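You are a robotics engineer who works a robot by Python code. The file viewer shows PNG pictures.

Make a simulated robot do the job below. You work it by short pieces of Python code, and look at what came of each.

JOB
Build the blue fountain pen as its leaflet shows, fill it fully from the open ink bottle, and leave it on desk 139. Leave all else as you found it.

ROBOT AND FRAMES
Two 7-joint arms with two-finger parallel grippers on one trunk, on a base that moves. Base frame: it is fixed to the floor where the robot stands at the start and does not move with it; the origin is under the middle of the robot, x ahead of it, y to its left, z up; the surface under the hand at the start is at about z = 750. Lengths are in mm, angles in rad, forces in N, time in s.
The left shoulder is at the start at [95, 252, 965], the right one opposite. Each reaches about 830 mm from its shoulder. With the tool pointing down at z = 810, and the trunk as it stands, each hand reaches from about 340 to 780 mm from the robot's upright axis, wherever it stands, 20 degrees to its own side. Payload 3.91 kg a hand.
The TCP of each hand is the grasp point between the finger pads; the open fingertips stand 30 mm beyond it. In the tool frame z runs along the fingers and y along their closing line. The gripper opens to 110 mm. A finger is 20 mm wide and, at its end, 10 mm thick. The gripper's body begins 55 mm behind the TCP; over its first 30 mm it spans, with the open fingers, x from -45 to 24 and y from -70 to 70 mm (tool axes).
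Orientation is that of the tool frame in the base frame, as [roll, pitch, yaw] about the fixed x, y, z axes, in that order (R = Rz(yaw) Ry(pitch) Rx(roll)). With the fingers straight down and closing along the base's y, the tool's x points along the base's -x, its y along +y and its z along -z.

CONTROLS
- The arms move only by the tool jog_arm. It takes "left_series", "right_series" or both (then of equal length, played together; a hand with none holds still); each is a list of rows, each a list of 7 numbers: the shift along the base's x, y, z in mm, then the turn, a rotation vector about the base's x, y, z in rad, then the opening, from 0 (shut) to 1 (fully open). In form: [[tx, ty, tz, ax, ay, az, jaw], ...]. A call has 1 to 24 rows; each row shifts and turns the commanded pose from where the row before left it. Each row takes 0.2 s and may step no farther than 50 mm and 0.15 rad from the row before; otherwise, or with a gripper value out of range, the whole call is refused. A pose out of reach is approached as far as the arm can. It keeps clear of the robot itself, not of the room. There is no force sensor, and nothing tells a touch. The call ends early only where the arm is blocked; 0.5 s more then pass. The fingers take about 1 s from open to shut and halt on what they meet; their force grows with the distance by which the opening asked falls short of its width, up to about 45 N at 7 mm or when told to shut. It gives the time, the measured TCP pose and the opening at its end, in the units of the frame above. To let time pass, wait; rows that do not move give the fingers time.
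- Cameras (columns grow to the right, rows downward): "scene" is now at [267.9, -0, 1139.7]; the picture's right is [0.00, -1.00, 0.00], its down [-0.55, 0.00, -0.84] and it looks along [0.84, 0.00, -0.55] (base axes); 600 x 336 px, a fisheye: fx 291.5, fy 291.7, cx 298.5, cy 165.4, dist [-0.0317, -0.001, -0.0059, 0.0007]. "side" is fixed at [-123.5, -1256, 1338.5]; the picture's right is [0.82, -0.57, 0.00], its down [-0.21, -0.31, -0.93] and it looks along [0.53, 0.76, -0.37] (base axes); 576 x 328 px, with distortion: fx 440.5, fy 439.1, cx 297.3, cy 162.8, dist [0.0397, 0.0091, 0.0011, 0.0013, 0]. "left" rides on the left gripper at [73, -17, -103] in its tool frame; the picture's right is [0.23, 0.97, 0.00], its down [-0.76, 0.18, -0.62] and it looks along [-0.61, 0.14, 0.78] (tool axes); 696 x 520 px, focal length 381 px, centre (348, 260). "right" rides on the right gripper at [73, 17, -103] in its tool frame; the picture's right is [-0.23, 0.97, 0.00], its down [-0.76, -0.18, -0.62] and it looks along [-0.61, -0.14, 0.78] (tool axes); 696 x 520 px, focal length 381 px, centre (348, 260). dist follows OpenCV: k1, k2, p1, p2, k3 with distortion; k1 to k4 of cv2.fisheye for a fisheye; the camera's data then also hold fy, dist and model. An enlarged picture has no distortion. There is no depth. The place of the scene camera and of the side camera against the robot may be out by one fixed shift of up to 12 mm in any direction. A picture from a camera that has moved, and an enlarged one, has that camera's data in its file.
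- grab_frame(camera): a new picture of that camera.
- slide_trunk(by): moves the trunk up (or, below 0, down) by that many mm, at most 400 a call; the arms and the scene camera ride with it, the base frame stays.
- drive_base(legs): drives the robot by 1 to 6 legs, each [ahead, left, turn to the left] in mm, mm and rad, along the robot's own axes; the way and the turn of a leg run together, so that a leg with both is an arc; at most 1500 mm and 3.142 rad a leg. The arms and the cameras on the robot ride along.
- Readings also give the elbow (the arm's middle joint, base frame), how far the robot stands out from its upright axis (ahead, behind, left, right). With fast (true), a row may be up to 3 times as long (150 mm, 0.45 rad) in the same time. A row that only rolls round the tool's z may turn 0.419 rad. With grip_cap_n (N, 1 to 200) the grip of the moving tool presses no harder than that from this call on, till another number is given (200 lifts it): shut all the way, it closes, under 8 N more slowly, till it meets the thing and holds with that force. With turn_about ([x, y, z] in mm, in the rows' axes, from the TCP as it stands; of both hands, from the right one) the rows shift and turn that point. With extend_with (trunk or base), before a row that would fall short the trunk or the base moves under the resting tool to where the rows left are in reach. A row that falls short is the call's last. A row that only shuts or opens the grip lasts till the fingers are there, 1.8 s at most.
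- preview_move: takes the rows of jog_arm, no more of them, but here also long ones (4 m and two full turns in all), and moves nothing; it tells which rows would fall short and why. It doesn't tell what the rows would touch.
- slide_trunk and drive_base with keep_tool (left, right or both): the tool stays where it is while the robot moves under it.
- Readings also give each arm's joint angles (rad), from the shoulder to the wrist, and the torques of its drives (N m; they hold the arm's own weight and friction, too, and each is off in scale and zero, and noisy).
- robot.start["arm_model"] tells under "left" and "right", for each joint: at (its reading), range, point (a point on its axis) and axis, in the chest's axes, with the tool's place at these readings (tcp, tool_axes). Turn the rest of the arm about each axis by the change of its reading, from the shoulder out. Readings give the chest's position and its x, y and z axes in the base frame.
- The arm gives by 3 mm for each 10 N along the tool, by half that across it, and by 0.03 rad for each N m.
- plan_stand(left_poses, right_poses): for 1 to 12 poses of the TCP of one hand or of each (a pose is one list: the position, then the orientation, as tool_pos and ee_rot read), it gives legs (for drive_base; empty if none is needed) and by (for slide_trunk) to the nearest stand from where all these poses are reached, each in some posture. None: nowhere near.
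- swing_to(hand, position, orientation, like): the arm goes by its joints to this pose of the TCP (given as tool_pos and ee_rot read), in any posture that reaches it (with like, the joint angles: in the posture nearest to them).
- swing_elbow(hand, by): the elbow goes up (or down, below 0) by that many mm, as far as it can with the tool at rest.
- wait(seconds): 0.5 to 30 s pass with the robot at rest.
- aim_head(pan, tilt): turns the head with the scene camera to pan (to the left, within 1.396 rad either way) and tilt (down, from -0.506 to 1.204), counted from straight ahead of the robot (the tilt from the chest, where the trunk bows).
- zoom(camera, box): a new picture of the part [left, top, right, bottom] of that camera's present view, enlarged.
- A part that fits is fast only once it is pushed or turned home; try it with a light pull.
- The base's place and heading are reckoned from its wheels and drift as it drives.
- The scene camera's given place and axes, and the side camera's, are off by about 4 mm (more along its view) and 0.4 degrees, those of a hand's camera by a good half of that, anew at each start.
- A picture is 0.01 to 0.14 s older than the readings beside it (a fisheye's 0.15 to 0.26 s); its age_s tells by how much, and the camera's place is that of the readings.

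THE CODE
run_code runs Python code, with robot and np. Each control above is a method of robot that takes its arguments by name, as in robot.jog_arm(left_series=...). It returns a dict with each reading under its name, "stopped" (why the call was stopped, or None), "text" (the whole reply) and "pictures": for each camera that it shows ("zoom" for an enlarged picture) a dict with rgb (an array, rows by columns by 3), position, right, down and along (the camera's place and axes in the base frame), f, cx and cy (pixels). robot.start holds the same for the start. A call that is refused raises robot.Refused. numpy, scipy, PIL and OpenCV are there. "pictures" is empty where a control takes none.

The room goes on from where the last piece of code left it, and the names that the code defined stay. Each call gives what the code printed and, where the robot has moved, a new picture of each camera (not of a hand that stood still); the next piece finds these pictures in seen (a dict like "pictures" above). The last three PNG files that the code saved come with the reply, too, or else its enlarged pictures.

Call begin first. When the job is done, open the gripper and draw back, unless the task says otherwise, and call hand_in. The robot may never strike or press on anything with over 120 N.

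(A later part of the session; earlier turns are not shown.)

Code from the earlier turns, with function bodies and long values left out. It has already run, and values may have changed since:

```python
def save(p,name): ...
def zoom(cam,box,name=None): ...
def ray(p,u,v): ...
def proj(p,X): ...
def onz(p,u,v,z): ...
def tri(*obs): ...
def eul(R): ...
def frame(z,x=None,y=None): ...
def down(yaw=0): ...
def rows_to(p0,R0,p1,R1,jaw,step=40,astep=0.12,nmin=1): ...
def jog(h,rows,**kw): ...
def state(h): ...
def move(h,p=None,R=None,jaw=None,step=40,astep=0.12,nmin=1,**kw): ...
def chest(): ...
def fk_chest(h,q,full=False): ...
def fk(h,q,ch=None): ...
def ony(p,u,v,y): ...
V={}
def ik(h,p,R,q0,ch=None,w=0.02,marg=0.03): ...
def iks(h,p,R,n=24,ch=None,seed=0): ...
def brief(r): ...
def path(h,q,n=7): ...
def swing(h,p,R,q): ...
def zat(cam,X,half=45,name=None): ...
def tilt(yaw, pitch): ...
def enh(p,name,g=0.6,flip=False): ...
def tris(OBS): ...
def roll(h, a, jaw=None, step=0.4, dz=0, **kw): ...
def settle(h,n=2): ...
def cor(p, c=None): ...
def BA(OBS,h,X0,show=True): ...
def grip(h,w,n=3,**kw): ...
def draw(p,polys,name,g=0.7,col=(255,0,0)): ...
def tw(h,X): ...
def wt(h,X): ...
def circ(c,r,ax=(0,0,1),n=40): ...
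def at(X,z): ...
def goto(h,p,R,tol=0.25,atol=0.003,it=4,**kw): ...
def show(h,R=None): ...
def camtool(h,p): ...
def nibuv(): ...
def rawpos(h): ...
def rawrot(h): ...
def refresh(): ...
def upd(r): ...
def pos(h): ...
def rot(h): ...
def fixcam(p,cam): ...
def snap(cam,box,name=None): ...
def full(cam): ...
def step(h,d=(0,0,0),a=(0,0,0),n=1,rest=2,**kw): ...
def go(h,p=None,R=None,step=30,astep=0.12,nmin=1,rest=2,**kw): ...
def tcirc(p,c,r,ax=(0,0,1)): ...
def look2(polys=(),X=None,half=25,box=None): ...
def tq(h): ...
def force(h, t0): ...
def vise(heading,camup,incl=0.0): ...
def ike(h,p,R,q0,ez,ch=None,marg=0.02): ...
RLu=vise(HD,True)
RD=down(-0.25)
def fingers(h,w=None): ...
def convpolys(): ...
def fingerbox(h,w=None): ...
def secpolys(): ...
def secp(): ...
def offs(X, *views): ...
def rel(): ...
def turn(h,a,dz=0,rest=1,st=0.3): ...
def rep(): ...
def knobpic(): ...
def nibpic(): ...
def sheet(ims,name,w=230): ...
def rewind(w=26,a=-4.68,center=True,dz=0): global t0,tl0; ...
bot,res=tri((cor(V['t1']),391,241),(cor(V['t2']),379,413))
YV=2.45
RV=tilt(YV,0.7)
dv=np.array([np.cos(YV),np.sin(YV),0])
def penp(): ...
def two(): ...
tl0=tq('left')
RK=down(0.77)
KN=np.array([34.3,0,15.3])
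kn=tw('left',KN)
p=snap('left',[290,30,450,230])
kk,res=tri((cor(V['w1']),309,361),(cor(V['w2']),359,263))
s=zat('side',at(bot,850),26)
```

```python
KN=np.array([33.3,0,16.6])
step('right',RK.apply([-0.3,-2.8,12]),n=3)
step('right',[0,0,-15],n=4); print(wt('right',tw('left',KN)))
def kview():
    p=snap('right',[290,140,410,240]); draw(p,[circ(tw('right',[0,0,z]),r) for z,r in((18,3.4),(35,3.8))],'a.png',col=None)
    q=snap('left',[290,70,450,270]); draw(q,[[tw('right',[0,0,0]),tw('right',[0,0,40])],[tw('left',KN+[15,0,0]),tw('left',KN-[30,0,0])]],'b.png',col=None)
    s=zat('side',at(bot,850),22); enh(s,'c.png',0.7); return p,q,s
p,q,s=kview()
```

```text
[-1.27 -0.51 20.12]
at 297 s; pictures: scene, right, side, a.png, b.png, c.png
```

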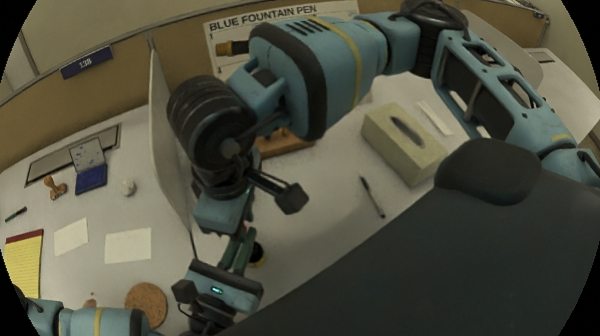

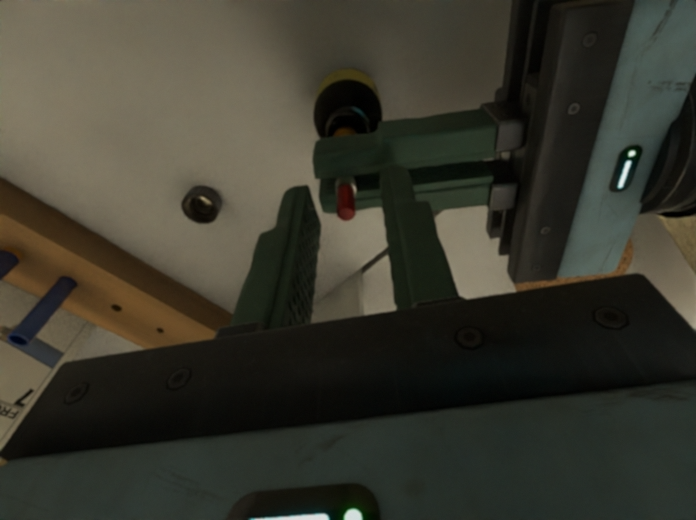

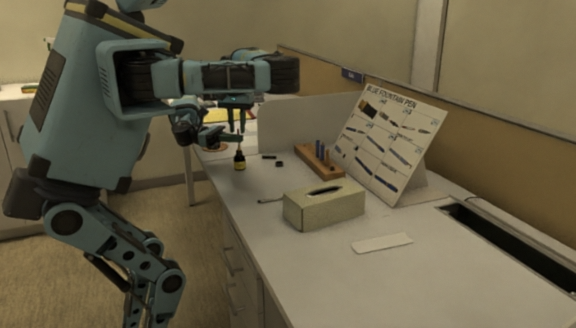

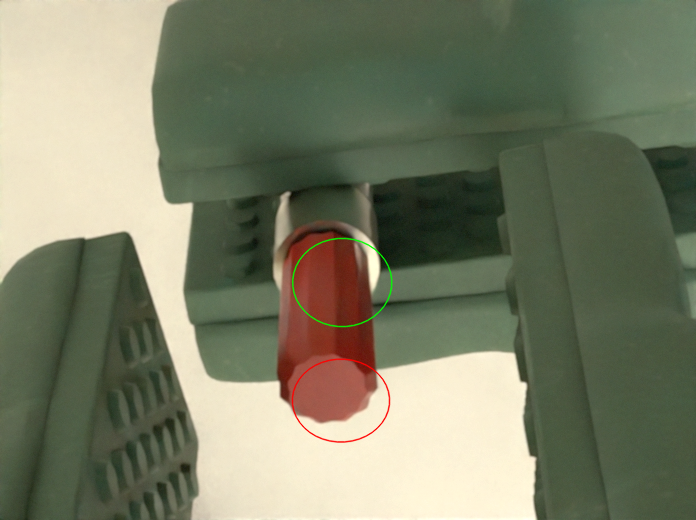

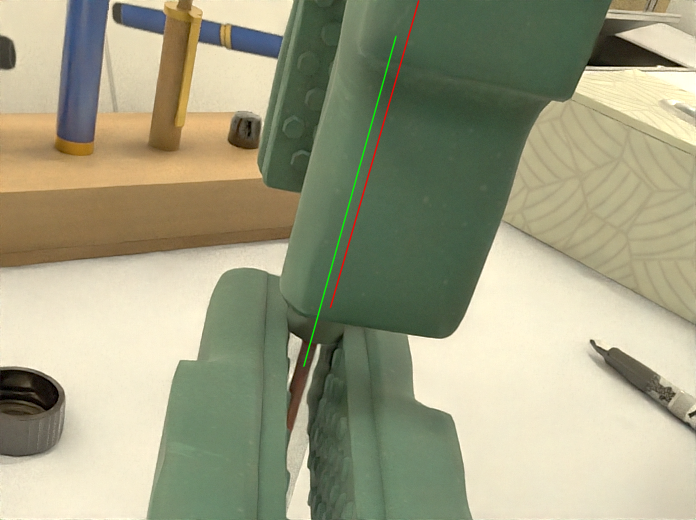

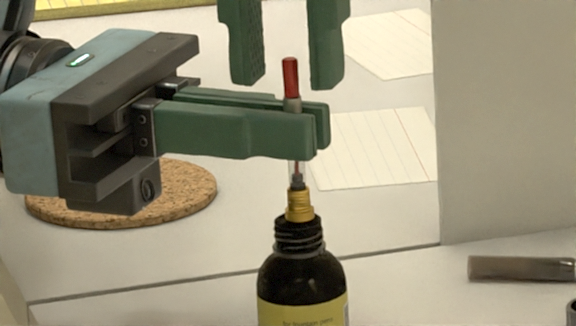

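```python
def redcenter(h='right',z=19):
    # sideways offset of the red knob from the tool axis, by the hand camera
    p=snap('right',[290,140,410,240]); a=p['rgb'].astype(float); m=(a[...,0]>1.5*a[...,1]+4)&(a[...,0]>25)
    ys,xs=np.nonzero(m); yb=np.percentile(ys,99.7); band=(ys>yb-110)&(ys<yb-40); u=(np.percentile(xs[band],1)+np.percentile(xs[band],99))/2
    X=onz(cor(p),u,yb-33,tw('right',[0,0,z])[2]); return wt('right',X),p
step('right',RK.apply([-0.3,-0.9,0.8]))
o,p=redcenter(); print(o)
turn('right',1.57,rest=2); o2,p=redcenter(); print(o2,wt('right',tw('left',KN)))
p,q,s=kview()
```

```text
[ 0.43  0.02 19.  ]
[-0.22 -0.49 19.  ] [-0.5  0.  17.6]
at 299 s; pictures: scene, right, side, a.png, b.png, c.png
```

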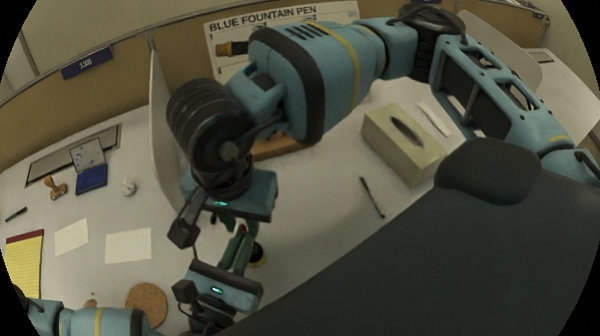

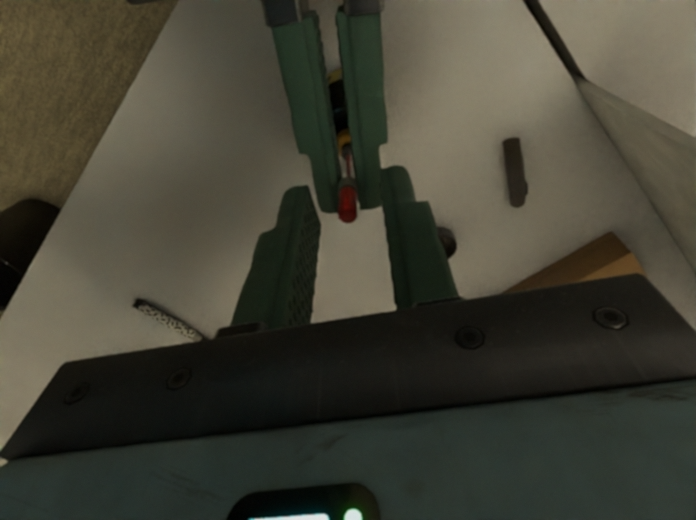

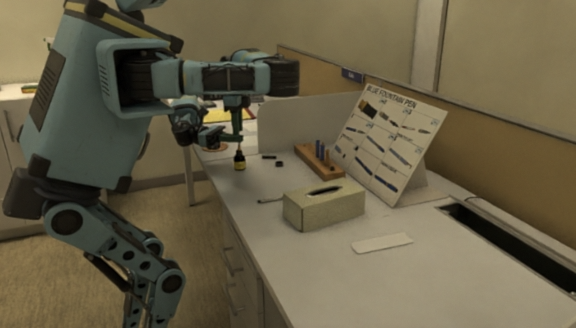

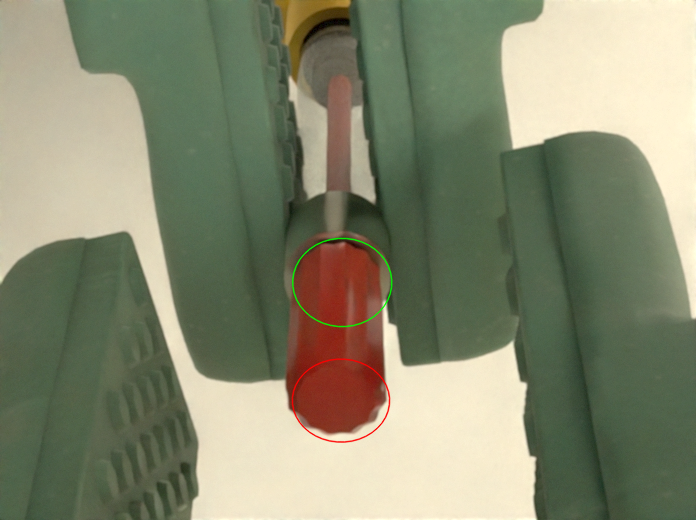

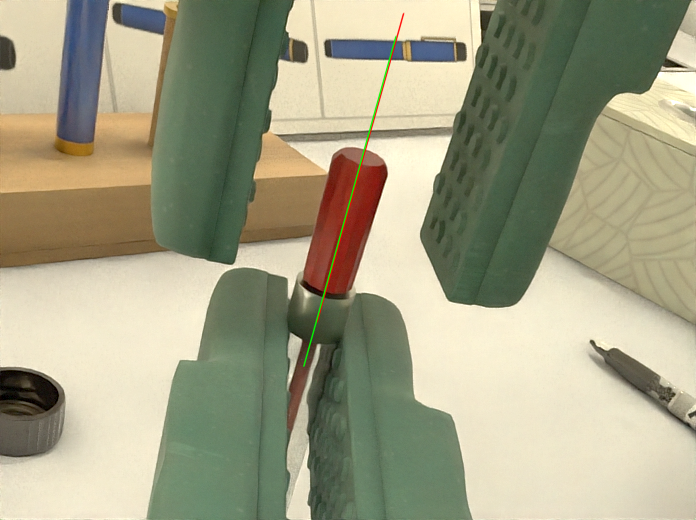

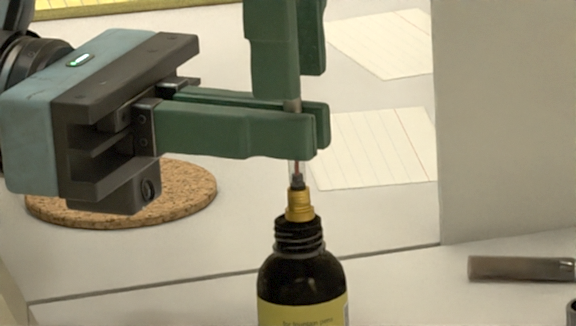

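```python
def rel(): return pos('right')+[0,0,-18]-tw('left',KN)
def sidepic(): 
    a=zat('side',at(bot,848),14)['rgb']; return a
def strip(ims,name,x0=200,x1=390):
    save(np.hstack([(np.clip(a[:,x0:x1]/np.percentile(a,99),0,1)**0.7*255).astype(np.uint8) for a in ims]),name)
t0=tq('right'); tl0=tq('left')
grip('right',0,n=2,grip_cap_n=15); rep()
A=[sidepic()]; B=[snap('right',[305,130,395,230])['rgb']]
for i in range(3):
    turn('right',0.5,rest=2); rep(); A.append(sidepic()); B.append(snap('right',[305,130,395,230])['rgb'])
strip(A,'a.png'); sheet([B],'b.png',260)
```

```text
right width 6.3 [505.52  13.14 910.77]
q7 -0.738 rel [-0.39  0.18 -0.4 ] F [-0.71  0.   -0.28] FL [-0.41  2.13  0.38] t7 [-0.08 -0.14 -0.03] tl [-1.02 -0.35 -0.08] 6.3 6.2
q7 -0.243 rel [-0.27 -0.75  0.98] F [ 0.6   0.73 -1.91] FL [ 0.71  1.62 -0.79] t7 [-0.03 -0.09 -0.02] tl [-1.1  -0.51 -0.18] 6.2 6.5
q7 0.257 rel [ 0.68 -0.97 -0.04] F [0.51 0.   0.41] FL [-0.44  2.23  0.08] t7 [-0.03 -0.06 -0.06] tl [-1.04 -0.66 -0.17] 6.3 6.5
q7 0.757 rel [ 0.55 -0.28 -0.81] F [-0.72 -2.59  0.81] FL [-0.09  2.4   0.11] t7 [-0.06 -0.22 -0.06] tl [-0.99 -0.46 -0.19] 6.4 6.5
at 304 s; pictures: scene, right, left, side, a.png, b.png
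```

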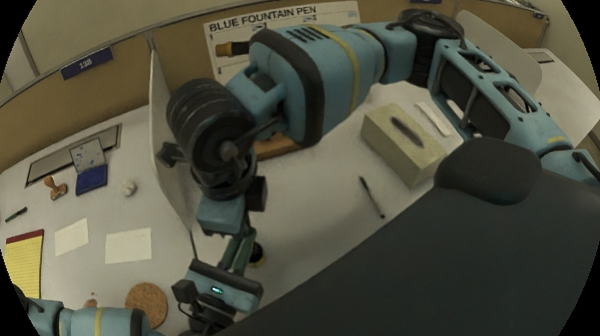

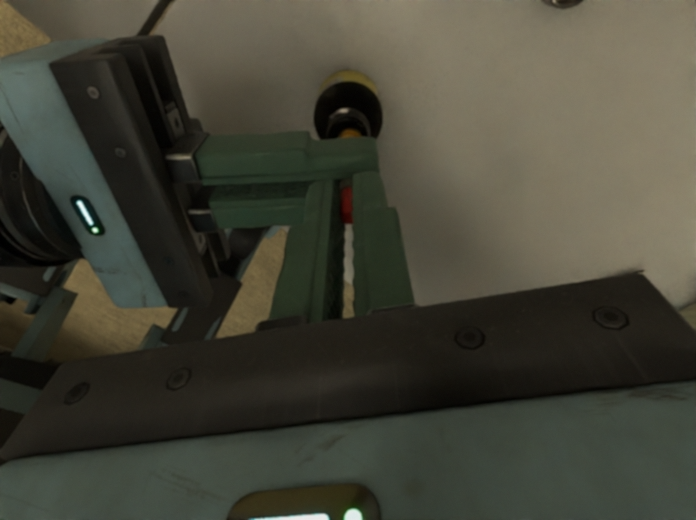

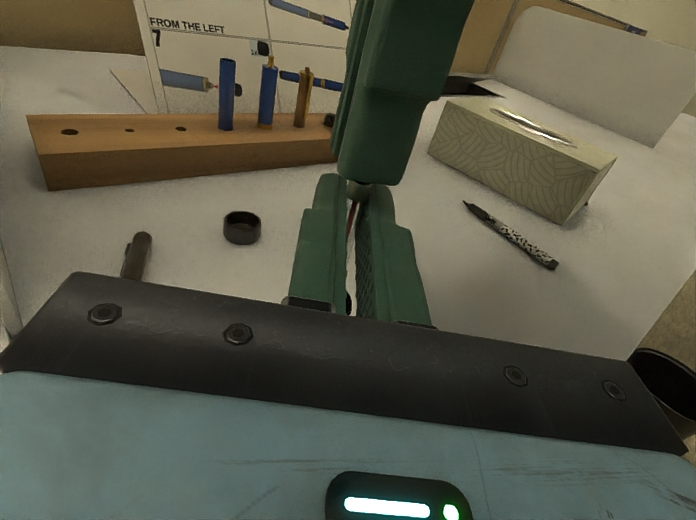

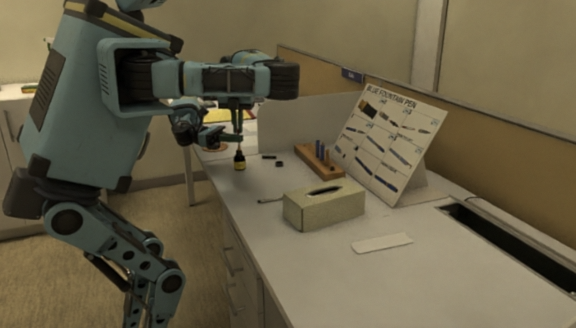

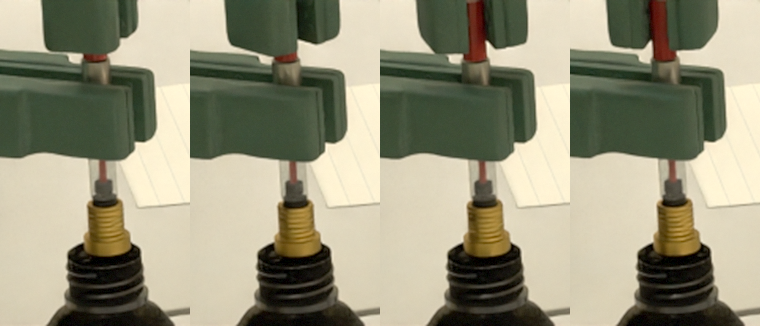

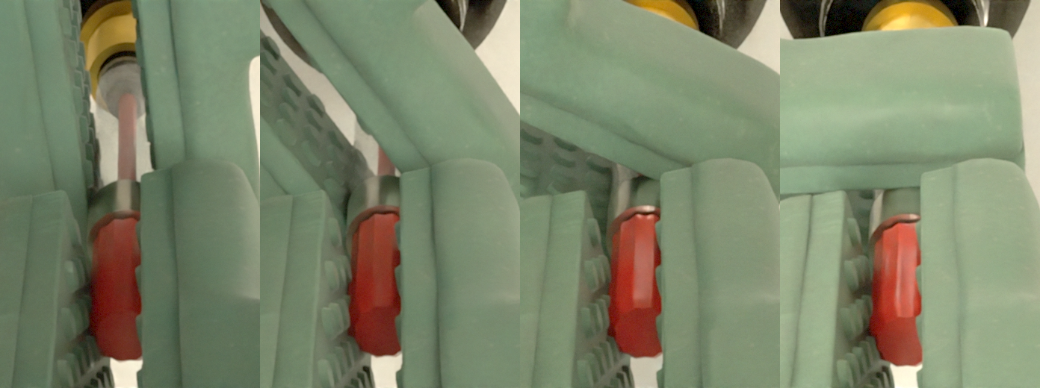

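```python
A=[sidepic()]; B=[snap('right',[305,130,395,230])['rgb']]
for i in range(4):
    turn('right',-0.75,rest=2); rep(); A.append(sidepic()); B.append(snap('right',[305,130,395,230])['rgb'])
strip(A,'a.png'); sheet([B],'b.png',230)
```

```text
q7 0.005 rel [-0.27  0.29 -0.8 ] F [-0.82 -1.32 -0.55] FL [0.81 1.57 2.02] t7 [-0.2  -0.1   0.02] tl [-0.88 -0.26 -0.07] 6.3 6.5
q7 -0.749 rel [-0.3  -0.05 -0.52] F [-3.96  1.06  0.98] FL [1.48 1.54 0.21] t7 [-0.58  0.09 -0.06] tl [-1.29 -0.19 -0.16] 6.3 6.5
q7 -1.492 rel [-0.92 -1.23  0.42] F [-2.52 -2.06  0.89] FL [0.88 1.4  1.02] t7 [-0.15 -0.08 -0.05] tl [-1.34 -0.28 -0.1 ] 6.3 6.5
q7 -2.244 rel [-0.62 -1.1  -0.59] F [-2.04 -2.59 -1.44] FL [ 1.91  3.66 -0.61] t7 [-0.42 -0.63 -0.02] tl [-1.25  0.1  -0.13] 6.3 6.5
at 309 s; pictures: scene, right, left, side, a.png, b.png
```

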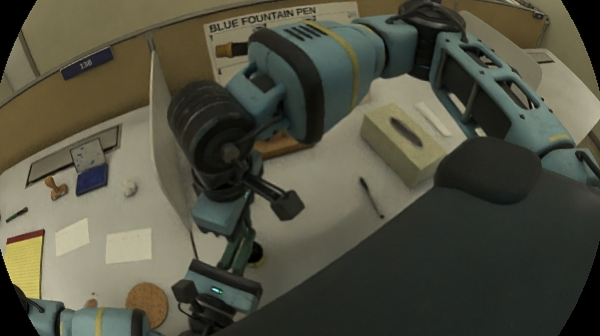

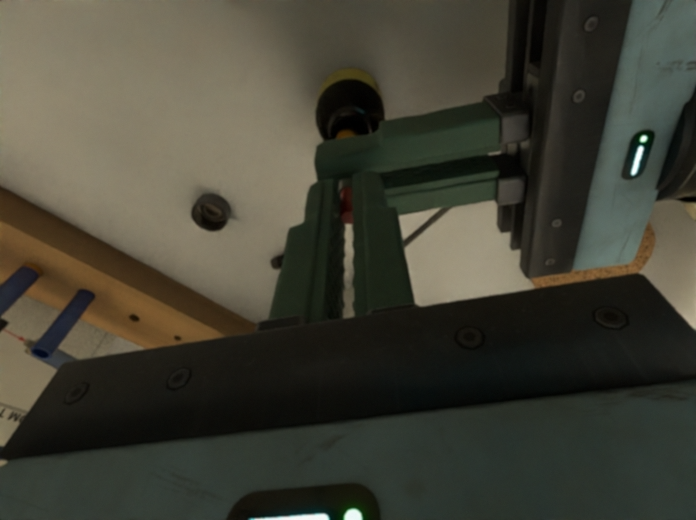

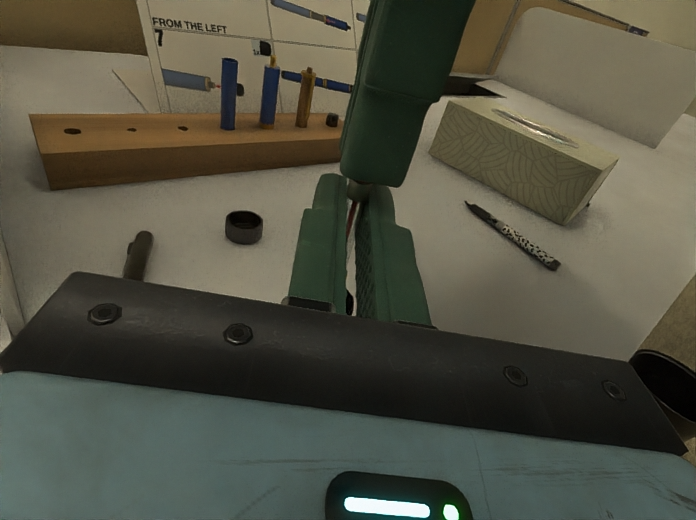

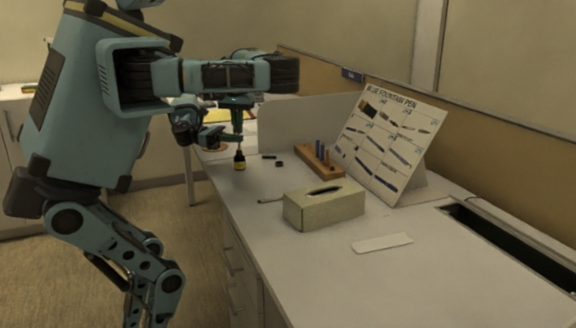

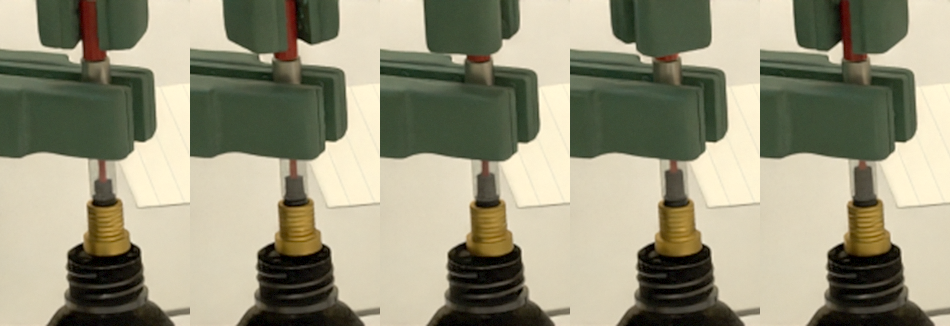

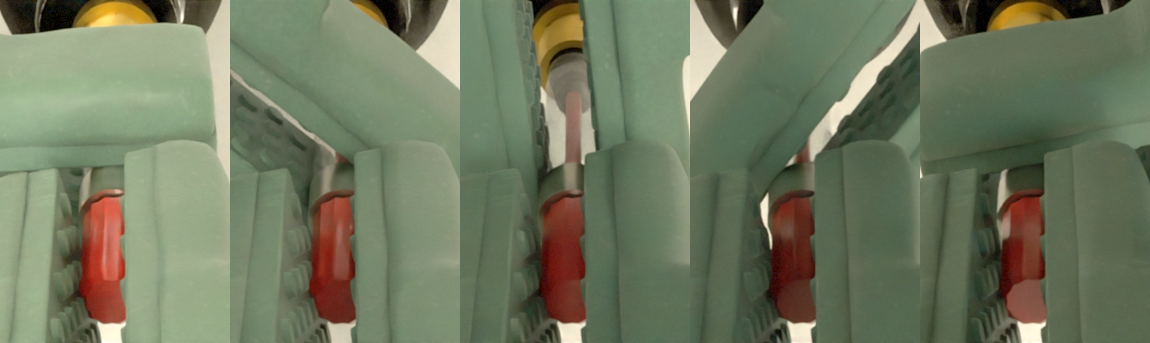

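```python
TOT=[3.0]
def stroke(a=4.5,cap=15):
    global t0,tl0
    grip('right',22,n=1); turn('right',a,rest=2,st=0.4)
    o,p=redcenter(); r=rel(); print(' knob in hand',o,'rel',r,'L',pos('left'))
    d=rot('right').apply([0,o[1],0])*0.7-np.r_[rot('right').apply([1,0,0])[:2]*(r@rot('right').apply([1,0,0]))*0.5,r[2]*0.5]
    if np.linalg.norm(d)>0.5: step('right',d)
    t0=tq('right'); tl0=tq('left')
    grip('right',0,n=2,grip_cap_n=cap)
    for i in range(3):
        turn('right',-a/3,rest=1,st=0.2); rep()
    TOT[0]+=a
A=[sidepic()]
for k in range(2):
    stroke(); A.append(sidepic())
strip(A,'a.png'); enh(snap('left',[310,150,410,320]),'b.png')
```

```text
right width 21.8 [505.95  14.31 910.84]
 knob in hand [ 0.82  0.51 19.  ] rel [-0.23 -0.42 -0.37] L [495.56  25.89 859.91]
right width 6.1 [505.1   12.07 910.9 ]
q7 0.757 rel [-0.72 -1.54  0.06] F [-0.24 -0.96 -1.5 ] FL [ 0.99  1.68 -2.01] t7 [-0.05 -0.51 -0.03] tl [-1.26 -0.27 -0.15] 6.1 6.5
q7 -0.744 rel [ 0.24 -0.68  0.18] F [-2.96 -4.01  1.01] FL [1.01 4.07 1.01] t7 [-0.17 -0.38 -0.03] tl [-1.16 -0.03 -0.14] 6.1 6.5
q7 -2.246 rel [ 0.89 -0.74  0.62] F [-1.8  -2.03  0.73] FL [1.21 1.26 1.48] t7 [-0.14  0.02 -0.02] tl [-0.91 -0.36 -0.01] 6.1 6.5
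right width 22.0 [506.92  13.41 912.43]
 knob in hand [ 0.95  0.68 19.  ] rel [ 0.81 -0.55  1.04] L [495.44  26.64 857.47]
right width 5.9 [505.16  13.24 909.33]
q7 0.761 rel [-0.99 -1.25 -0.66] F [-0.01 -2.21 -0.46] FL [-0.14  1.06  0.61] t7 [ 0.12 -0.48  0.03] tl [-0.96 -0.12 -0.05] 5.8 6.5
q7 -0.737 rel [-0.17 -2.17 -1.03] F [ 1.15 -0.98  1.06] FL [-3.56  2.37  0.48] t7 [ 0.48 -0.18  0.01] tl [-0.67 -0.54  0.02] 5.9 6.5
q7 -2.231 rel [ 0.43 -0.49  0.46] F [0.99 1.01 1.35] FL [-3.31  2.25  0.54] t7 [ 0.34 -0.13 -0.03] tl [-0.59 -0.52  0.05] 5.9 6.5
at 332 s; pictures: scene, left, side, a.png, b.png
```

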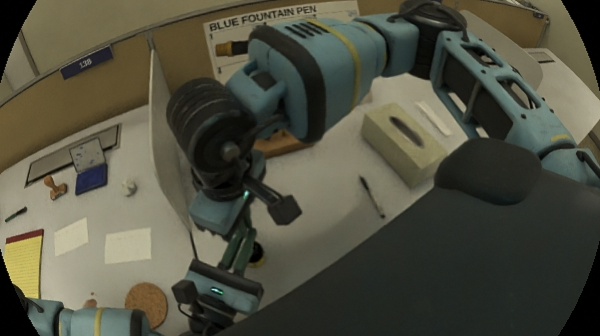

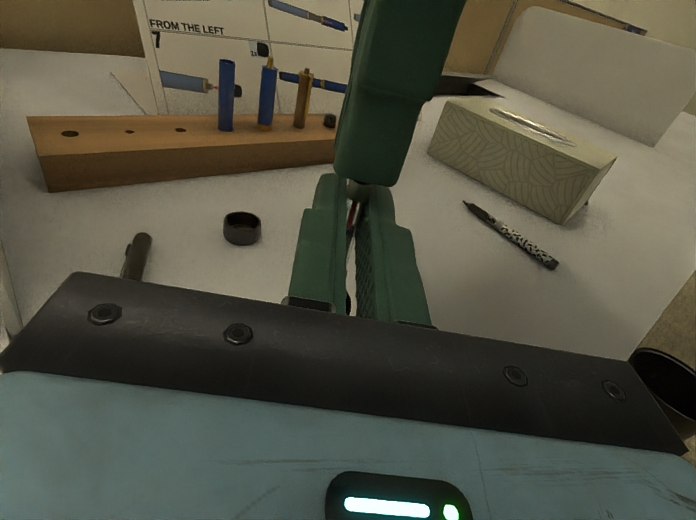

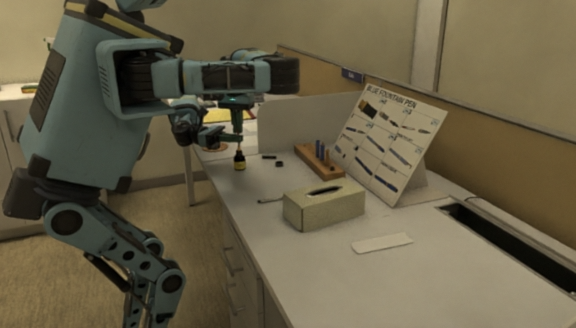

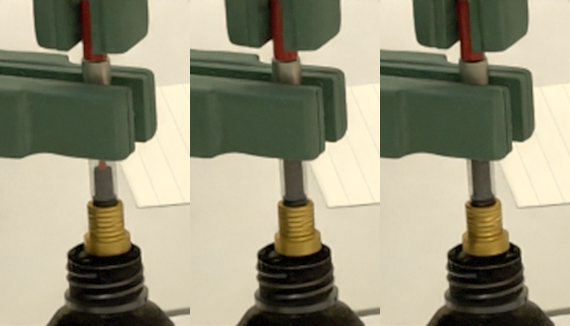

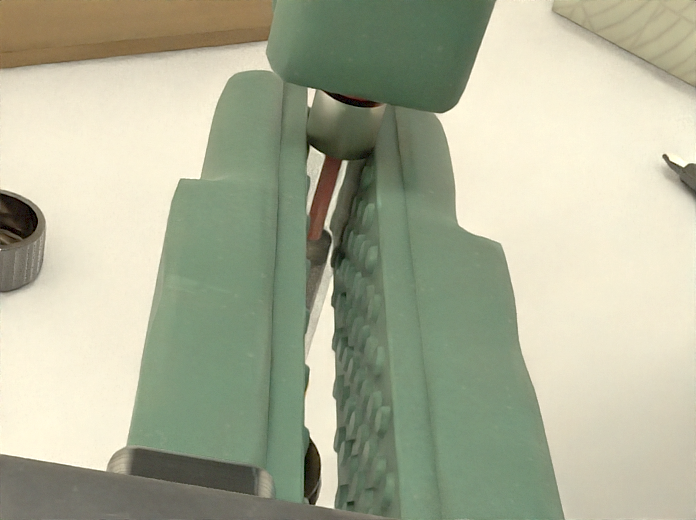

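```python
def lpic(): return snap('left',[325,170,395,260])['rgb']
A=[sidepic()]; B=[lpic()]
for k in range(2):
    stroke(); A.append(sidepic()); B.append(lpic())
strip(A,'a.png'); sheet([B],'b.png',300); print(TOT)
```

```text
right width 22.0 [505.15  13.07 910.87]
 knob in hand [ 0.9 -0.2 19. ] rel [-0.61  0.31 -0.49] L [494.92  25.98 859.99]
right width 6.0 [505.48  13.4  910.81]
q7 0.761 rel [ 0.66 -0.78 -0.14] F [-0.57 -1.14 -0.6 ] FL [ 0.65  2.6  -0.59] t7 [-0.12 -0.56 -0.06] tl [-1.16 -0.12 -0.11] 6.0 6.5
q7 -0.735 rel [ 0.59 -1.63 -0.26] F [ 2.85 -1.45  1.83] FL [-2.01  0.53 -1.46] t7 [ 0.26 -0.48 -0.03] tl [-1.32 -0.64 -0.03] 6.0 6.5
q7 -2.232 rel [ 0.23 -0.19 -0.68] F [ 1.96 -0.03  0.99] FL [-2.  -0.2 -0.2] t7 [ 0.34  0.06 -0.02] tl [-0.93 -0.81  0.07] 6.0 6.5
right width 21.9 [505.67  12.7  909.  ]
 knob in hand [ 0.62 -0.44 19.  ] rel [-0.34 -0.79  0.11] L [495.13  24.97 858.93]
right width 5.8 [504.88  11.59 910.39]
q7 0.766 rel [-0.05 -0.91  0.27] F [-1.99 -2.81  1.27] FL [-0.19  0.56 -1.95] t7 [-0.12 -0.25 -0.03] tl [-1.17 -0.29 -0.04] 5.9 6.5
q7 -0.731 rel [ 0.09 -0.36 -0.19] F [-1.36 -0.25  3.79] FL [-0.59  0.24 -3.47] t7 [ 0.02 -0.15 -0.06] tl [-1.39 -0.62 -0.04] 5.9 6.5
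q7 -2.225 rel [-0.32 -0.89 -0.57] F [-0.63 -3.73  1.14] FL [-0.42  2.3  -0.58] t7 [ 0.07 -0.26 -0.08] tl [-1.   -0.32 -0.07] 5.9 6.5
[21.0]
at 355 s; pictures: scene, left, side, a.png, b.png
```

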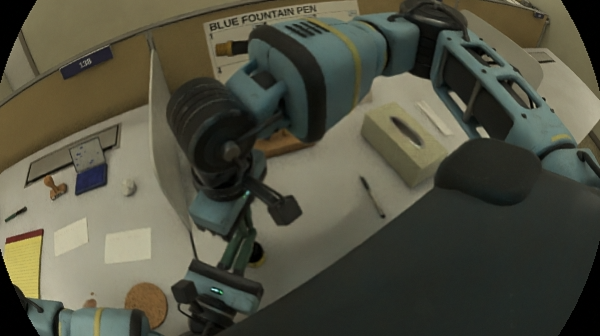

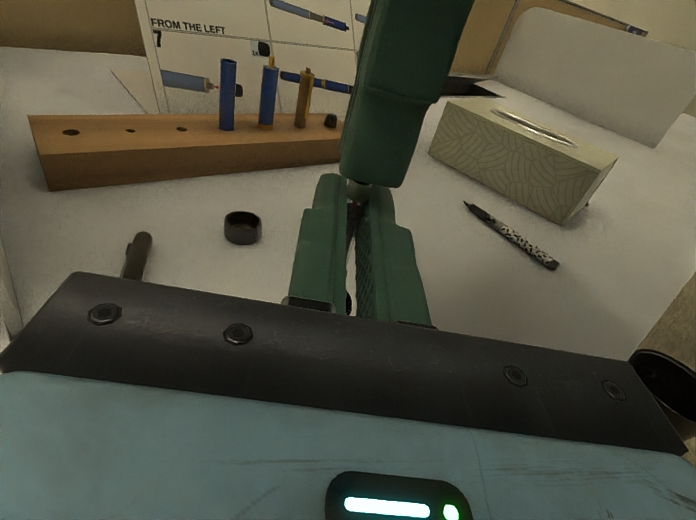

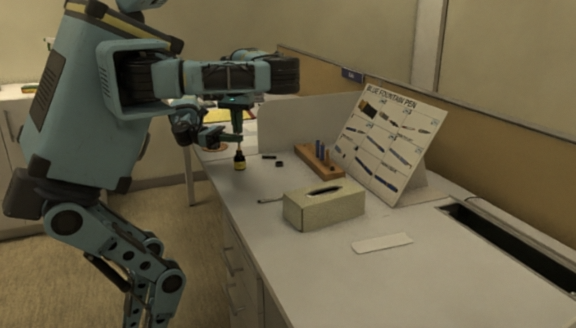

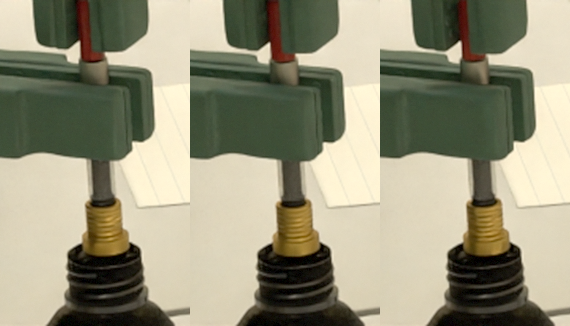

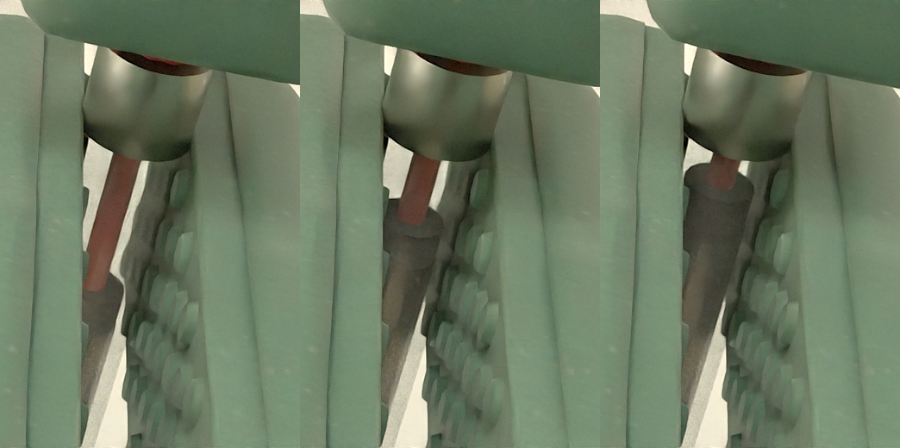

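```python
B=[lpic()]
grip('right',22,n=1); turn('right',1.5,rest=2,st=0.4); B.append(lpic())
o,p=redcenter(); print(o,rel())
grip('right',0,n=2,grip_cap_n=18)
for i in range(2):
    turn('right',-0.5,rest=2,st=0.15); rep(); B.append(lpic())
sheet([B],'b.png',280); strip([sidepic()],'a.png',100,480)
```

```text
right width 22.1 [506.3   12.14 910.99]
[-0.63  0.25 19.  ] [-1.   -0.63 -0.79]
right width 6.1 [504.66  11.65 911.3 ]
q7 -1.223 rel [-1.05 -0.65 -0.33] F [-0.87 -3.31 -0.82] FL [ 0.01 -1.71 -2.37] t7 [ 0.11 -0.31  0.04] tl [-0.89 -0.23 -0.06] 6.1 6.5
q7 -1.728 rel [-0.17 -0.31 -0.47] F [-2.42 -1.73  0.85] FL [ 1.03 -2.32 -2.7 ] t7 [-0.09 -0.18  0.03] tl [-1.09 -0.17 -0.03] 6.1 6.5
at 361 s; pictures: scene, right, side, b.png, a.png
```

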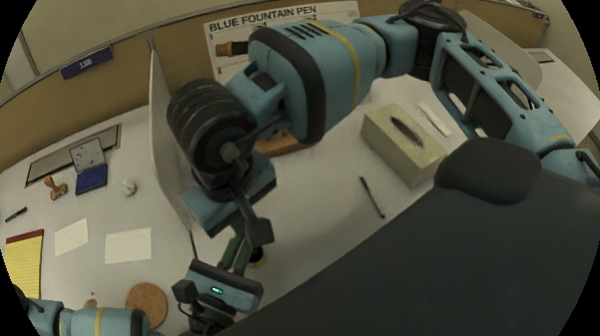

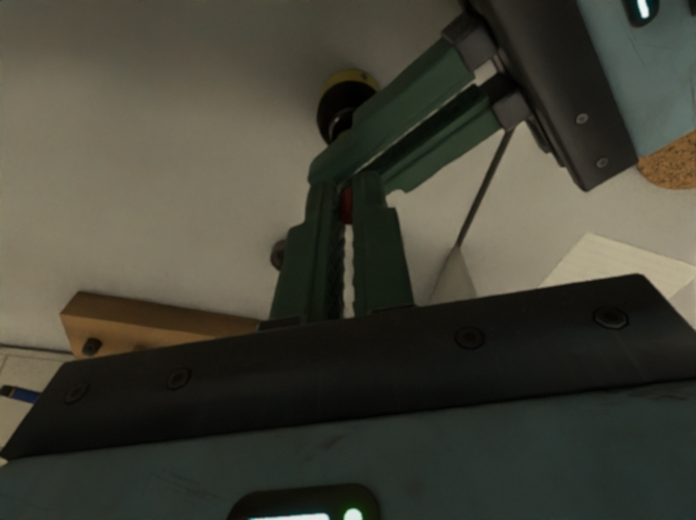

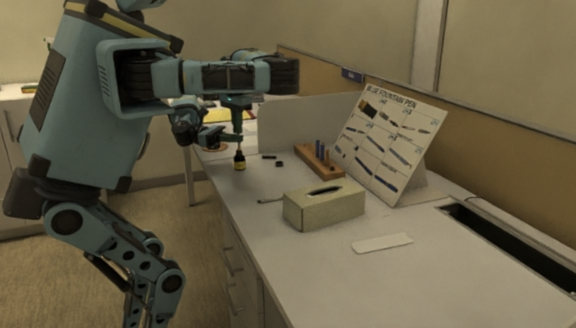

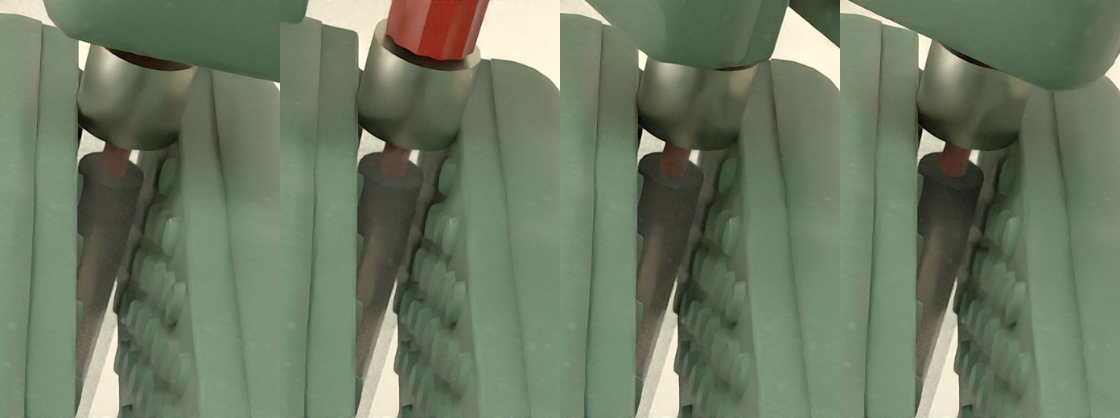

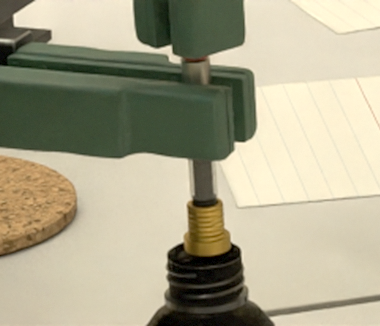

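```python
grip('right',26,n=2); step('right',[0,0,45],n=4)
go('right',[590,-70,990],None)
turn('right',2.0,st=0.35); turn('right',1.6,st=0.35); go('right',[600,-70,970],down(YV)); state('right')
grip('right',70,n=1)
go('right',at(bot,900)-dv*95,RV); go('right',at(bot,885)-dv*80,RV)
p=zat('right',tw('left',[-3,0,16]),62); enh(p,'a.png',0.5); print(pos('left'))
```

```text
right width 25.7 [504.79  13.02 908.94]
right at [592.05 -69.83 987.87] err [ 2.05  0.17 -2.13] [-0.0003, -0.0, 0.0007] raw [ 0.15 -0.07 -0.27] w 25.7
right at [599.34 -70.12 970.32] err [-0.66 -0.12  0.32] [-0.0021, -0.0024, -0.0001] raw [-0.84  0.42 -0.62] w 25.7
right [599.34 -70.12 970.32] [-3.141, -0.004, -0.691] w 25.7 q [2.236, 0.698, -1.712, 1.892, -1.445, 1.508, 1.869] elb [453.4, -344.2, 1177.4]
right width 69.5 [599.51 -69.51 970.38]
right at [579.63 -47.8  898.68] err [ 0.49  1.75 -1.32] [0.0041, -0.0005, 0.0029] raw [-0.33 -1.2  -0.68] w 69.5
right at [567.73 -41.14 885.39] err [ 0.15 -1.16  0.39] [-0.0033, 0.0022, -0.0024] raw [ 0.17 -1.66 -0.29] w 69.5
[495.56  27.11 858.85]
at 372 s; pictures: scene, right, left, side, a.png
```

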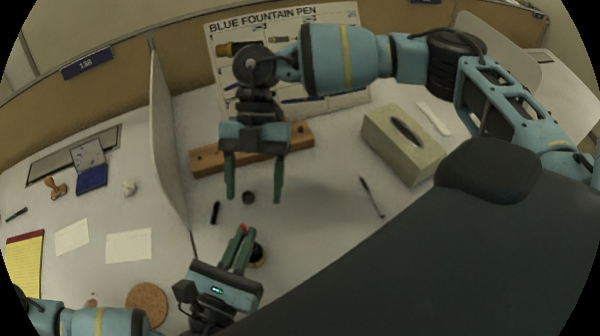

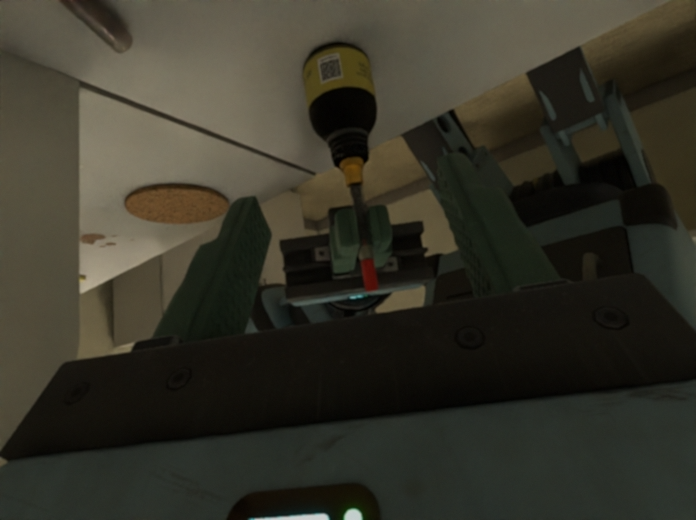

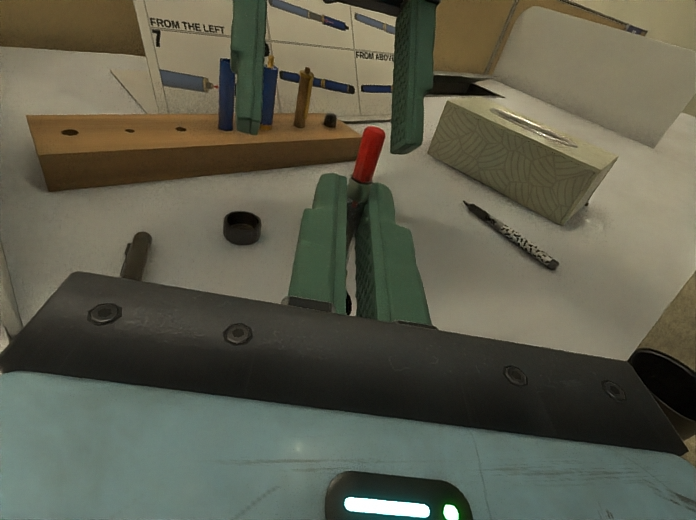

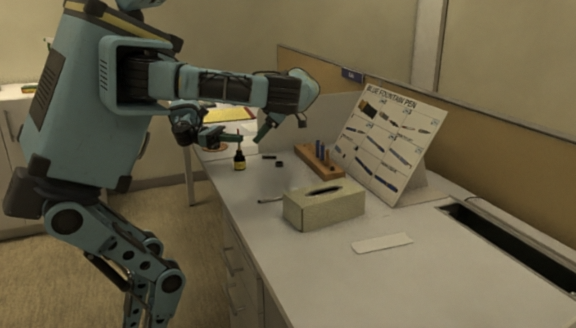

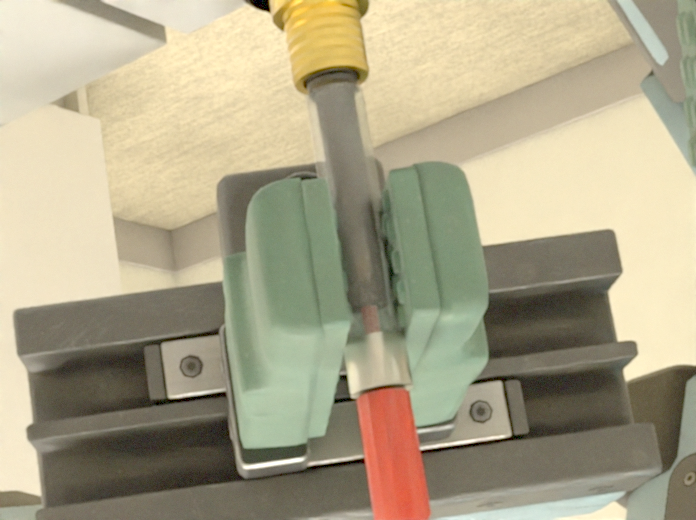

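```python
tl0=tq('left')
step('left',[0,0,16],n=8); print(pos('left'),force('left',tl0))
step('left',[0,0,24],n=8); print(pos('left'),force('left',tl0))
upd(robot.wait(seconds=4))
step('left',[0,0,18],n=6); print(pos('left'))
upd(robot.wait(seconds=3))
p=zat('right',at(bot,835),70); enh(p,'a.png',0.55)
s=zat('side',at(bot,850),30); enh(s,'b.png',0.7)
```

```text
[494.69  28.38 874.22] [-0.32 -1.97 -0.21]
[495.01  27.38 897.34] [ 0.34 -0.52 -0.45]
[492.81  25.79 916.14]
at 385 s; pictures: scene, left, side, a.png, b.png
```

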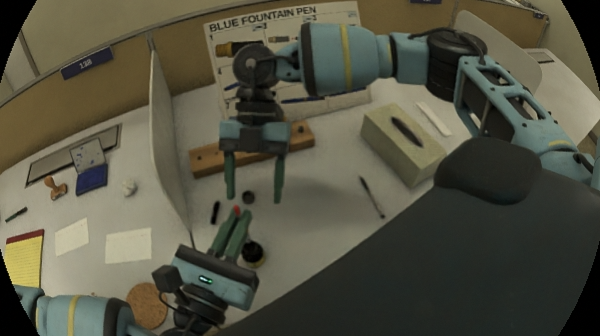

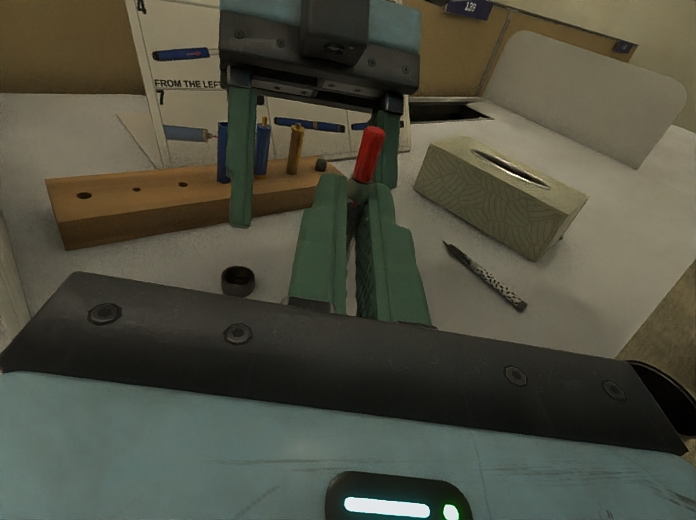

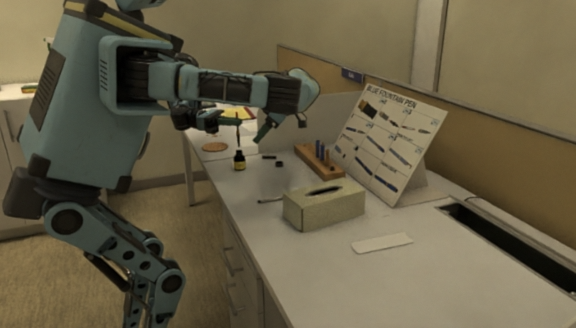

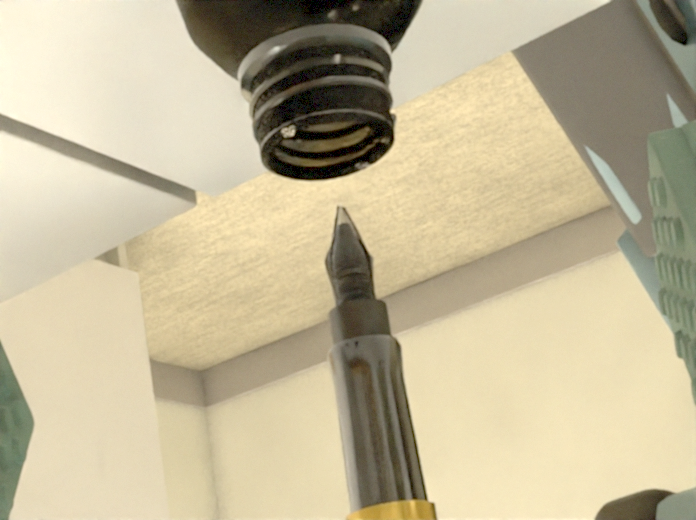

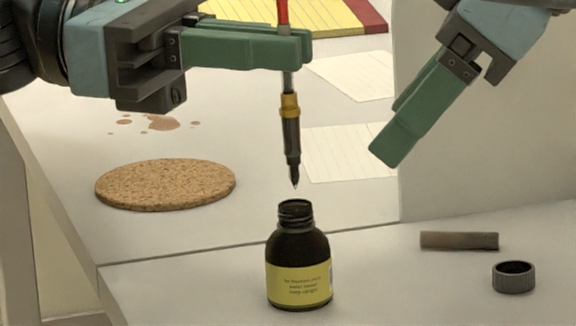

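```python
go('right',[620,-90,960],RV); go('right',[620,-150,1060],down(YV))
turn('right',-2.0,st=0.35); turn('right',-1.58,st=0.35); go('right',[600,-190,1080],RD); state('right')
step('left',[0,0,55],n=4)
go('left',[548,-60,975],RLu,step=15)
roll('left',-np.pi/2,step=0.14); settle('left'); state('left')
go('right',tw('left',[-5,0,16])+[-12,-12,78],RD)
p=snap('right',[230,40,470,220]); enh(p,'a.png')
```

```text
right at [620.13 -87.85 960.52] err [0.13 2.15 0.52] [-0.0015, 0.0004, 0.0036] raw [ 0.87  1.05 -0.02] w 69.5
right at [ 618.7  -152.26 1061.5 ] err [-1.3  -2.26  1.5 ] [0.0048, -0.0048, 0.0039] raw [ 0.7   0.36 -1.3 ] w 69.5
right at [ 598.91 -187.96 1079.7 ] err [-1.09  2.04 -0.3 ] [-0.008, 0.0019, 0.0029] raw [-0.31  0.16 -0.7 ] w 69.5
right [ 598.91 -187.96 1079.7 ] [-3.135, 0.001, 2.893] w 69.5 q [2.231, 0.942, -1.412, 1.826, -1.381, 1.85, -1.979] elb [397.5, -401.0, 1181.0]
left at [549.97 -58.39 975.87] err [1.97 1.61 0.87] [-0.0005, -0.0024, -0.0014] raw [-0.07 -0.01 -0.37] w 6.5
left [548.23 -60.89 974.95] [1.572, 0.0, 0.669] w 6.5 q [1.41, 0.209, -1.489, 2.018, -0.417, -0.838, -0.271] elb [454.6, 397.0, 928.3]
right at [ 541.39  -89.41 1054.37] err [-0.82 -0.86  1.41] [0.0005, -0.0039, 0.002] raw [ 1.01  0.41 -1.27] w 69.5
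at 400 s; pictures: scene, right, left, side, a.png
```

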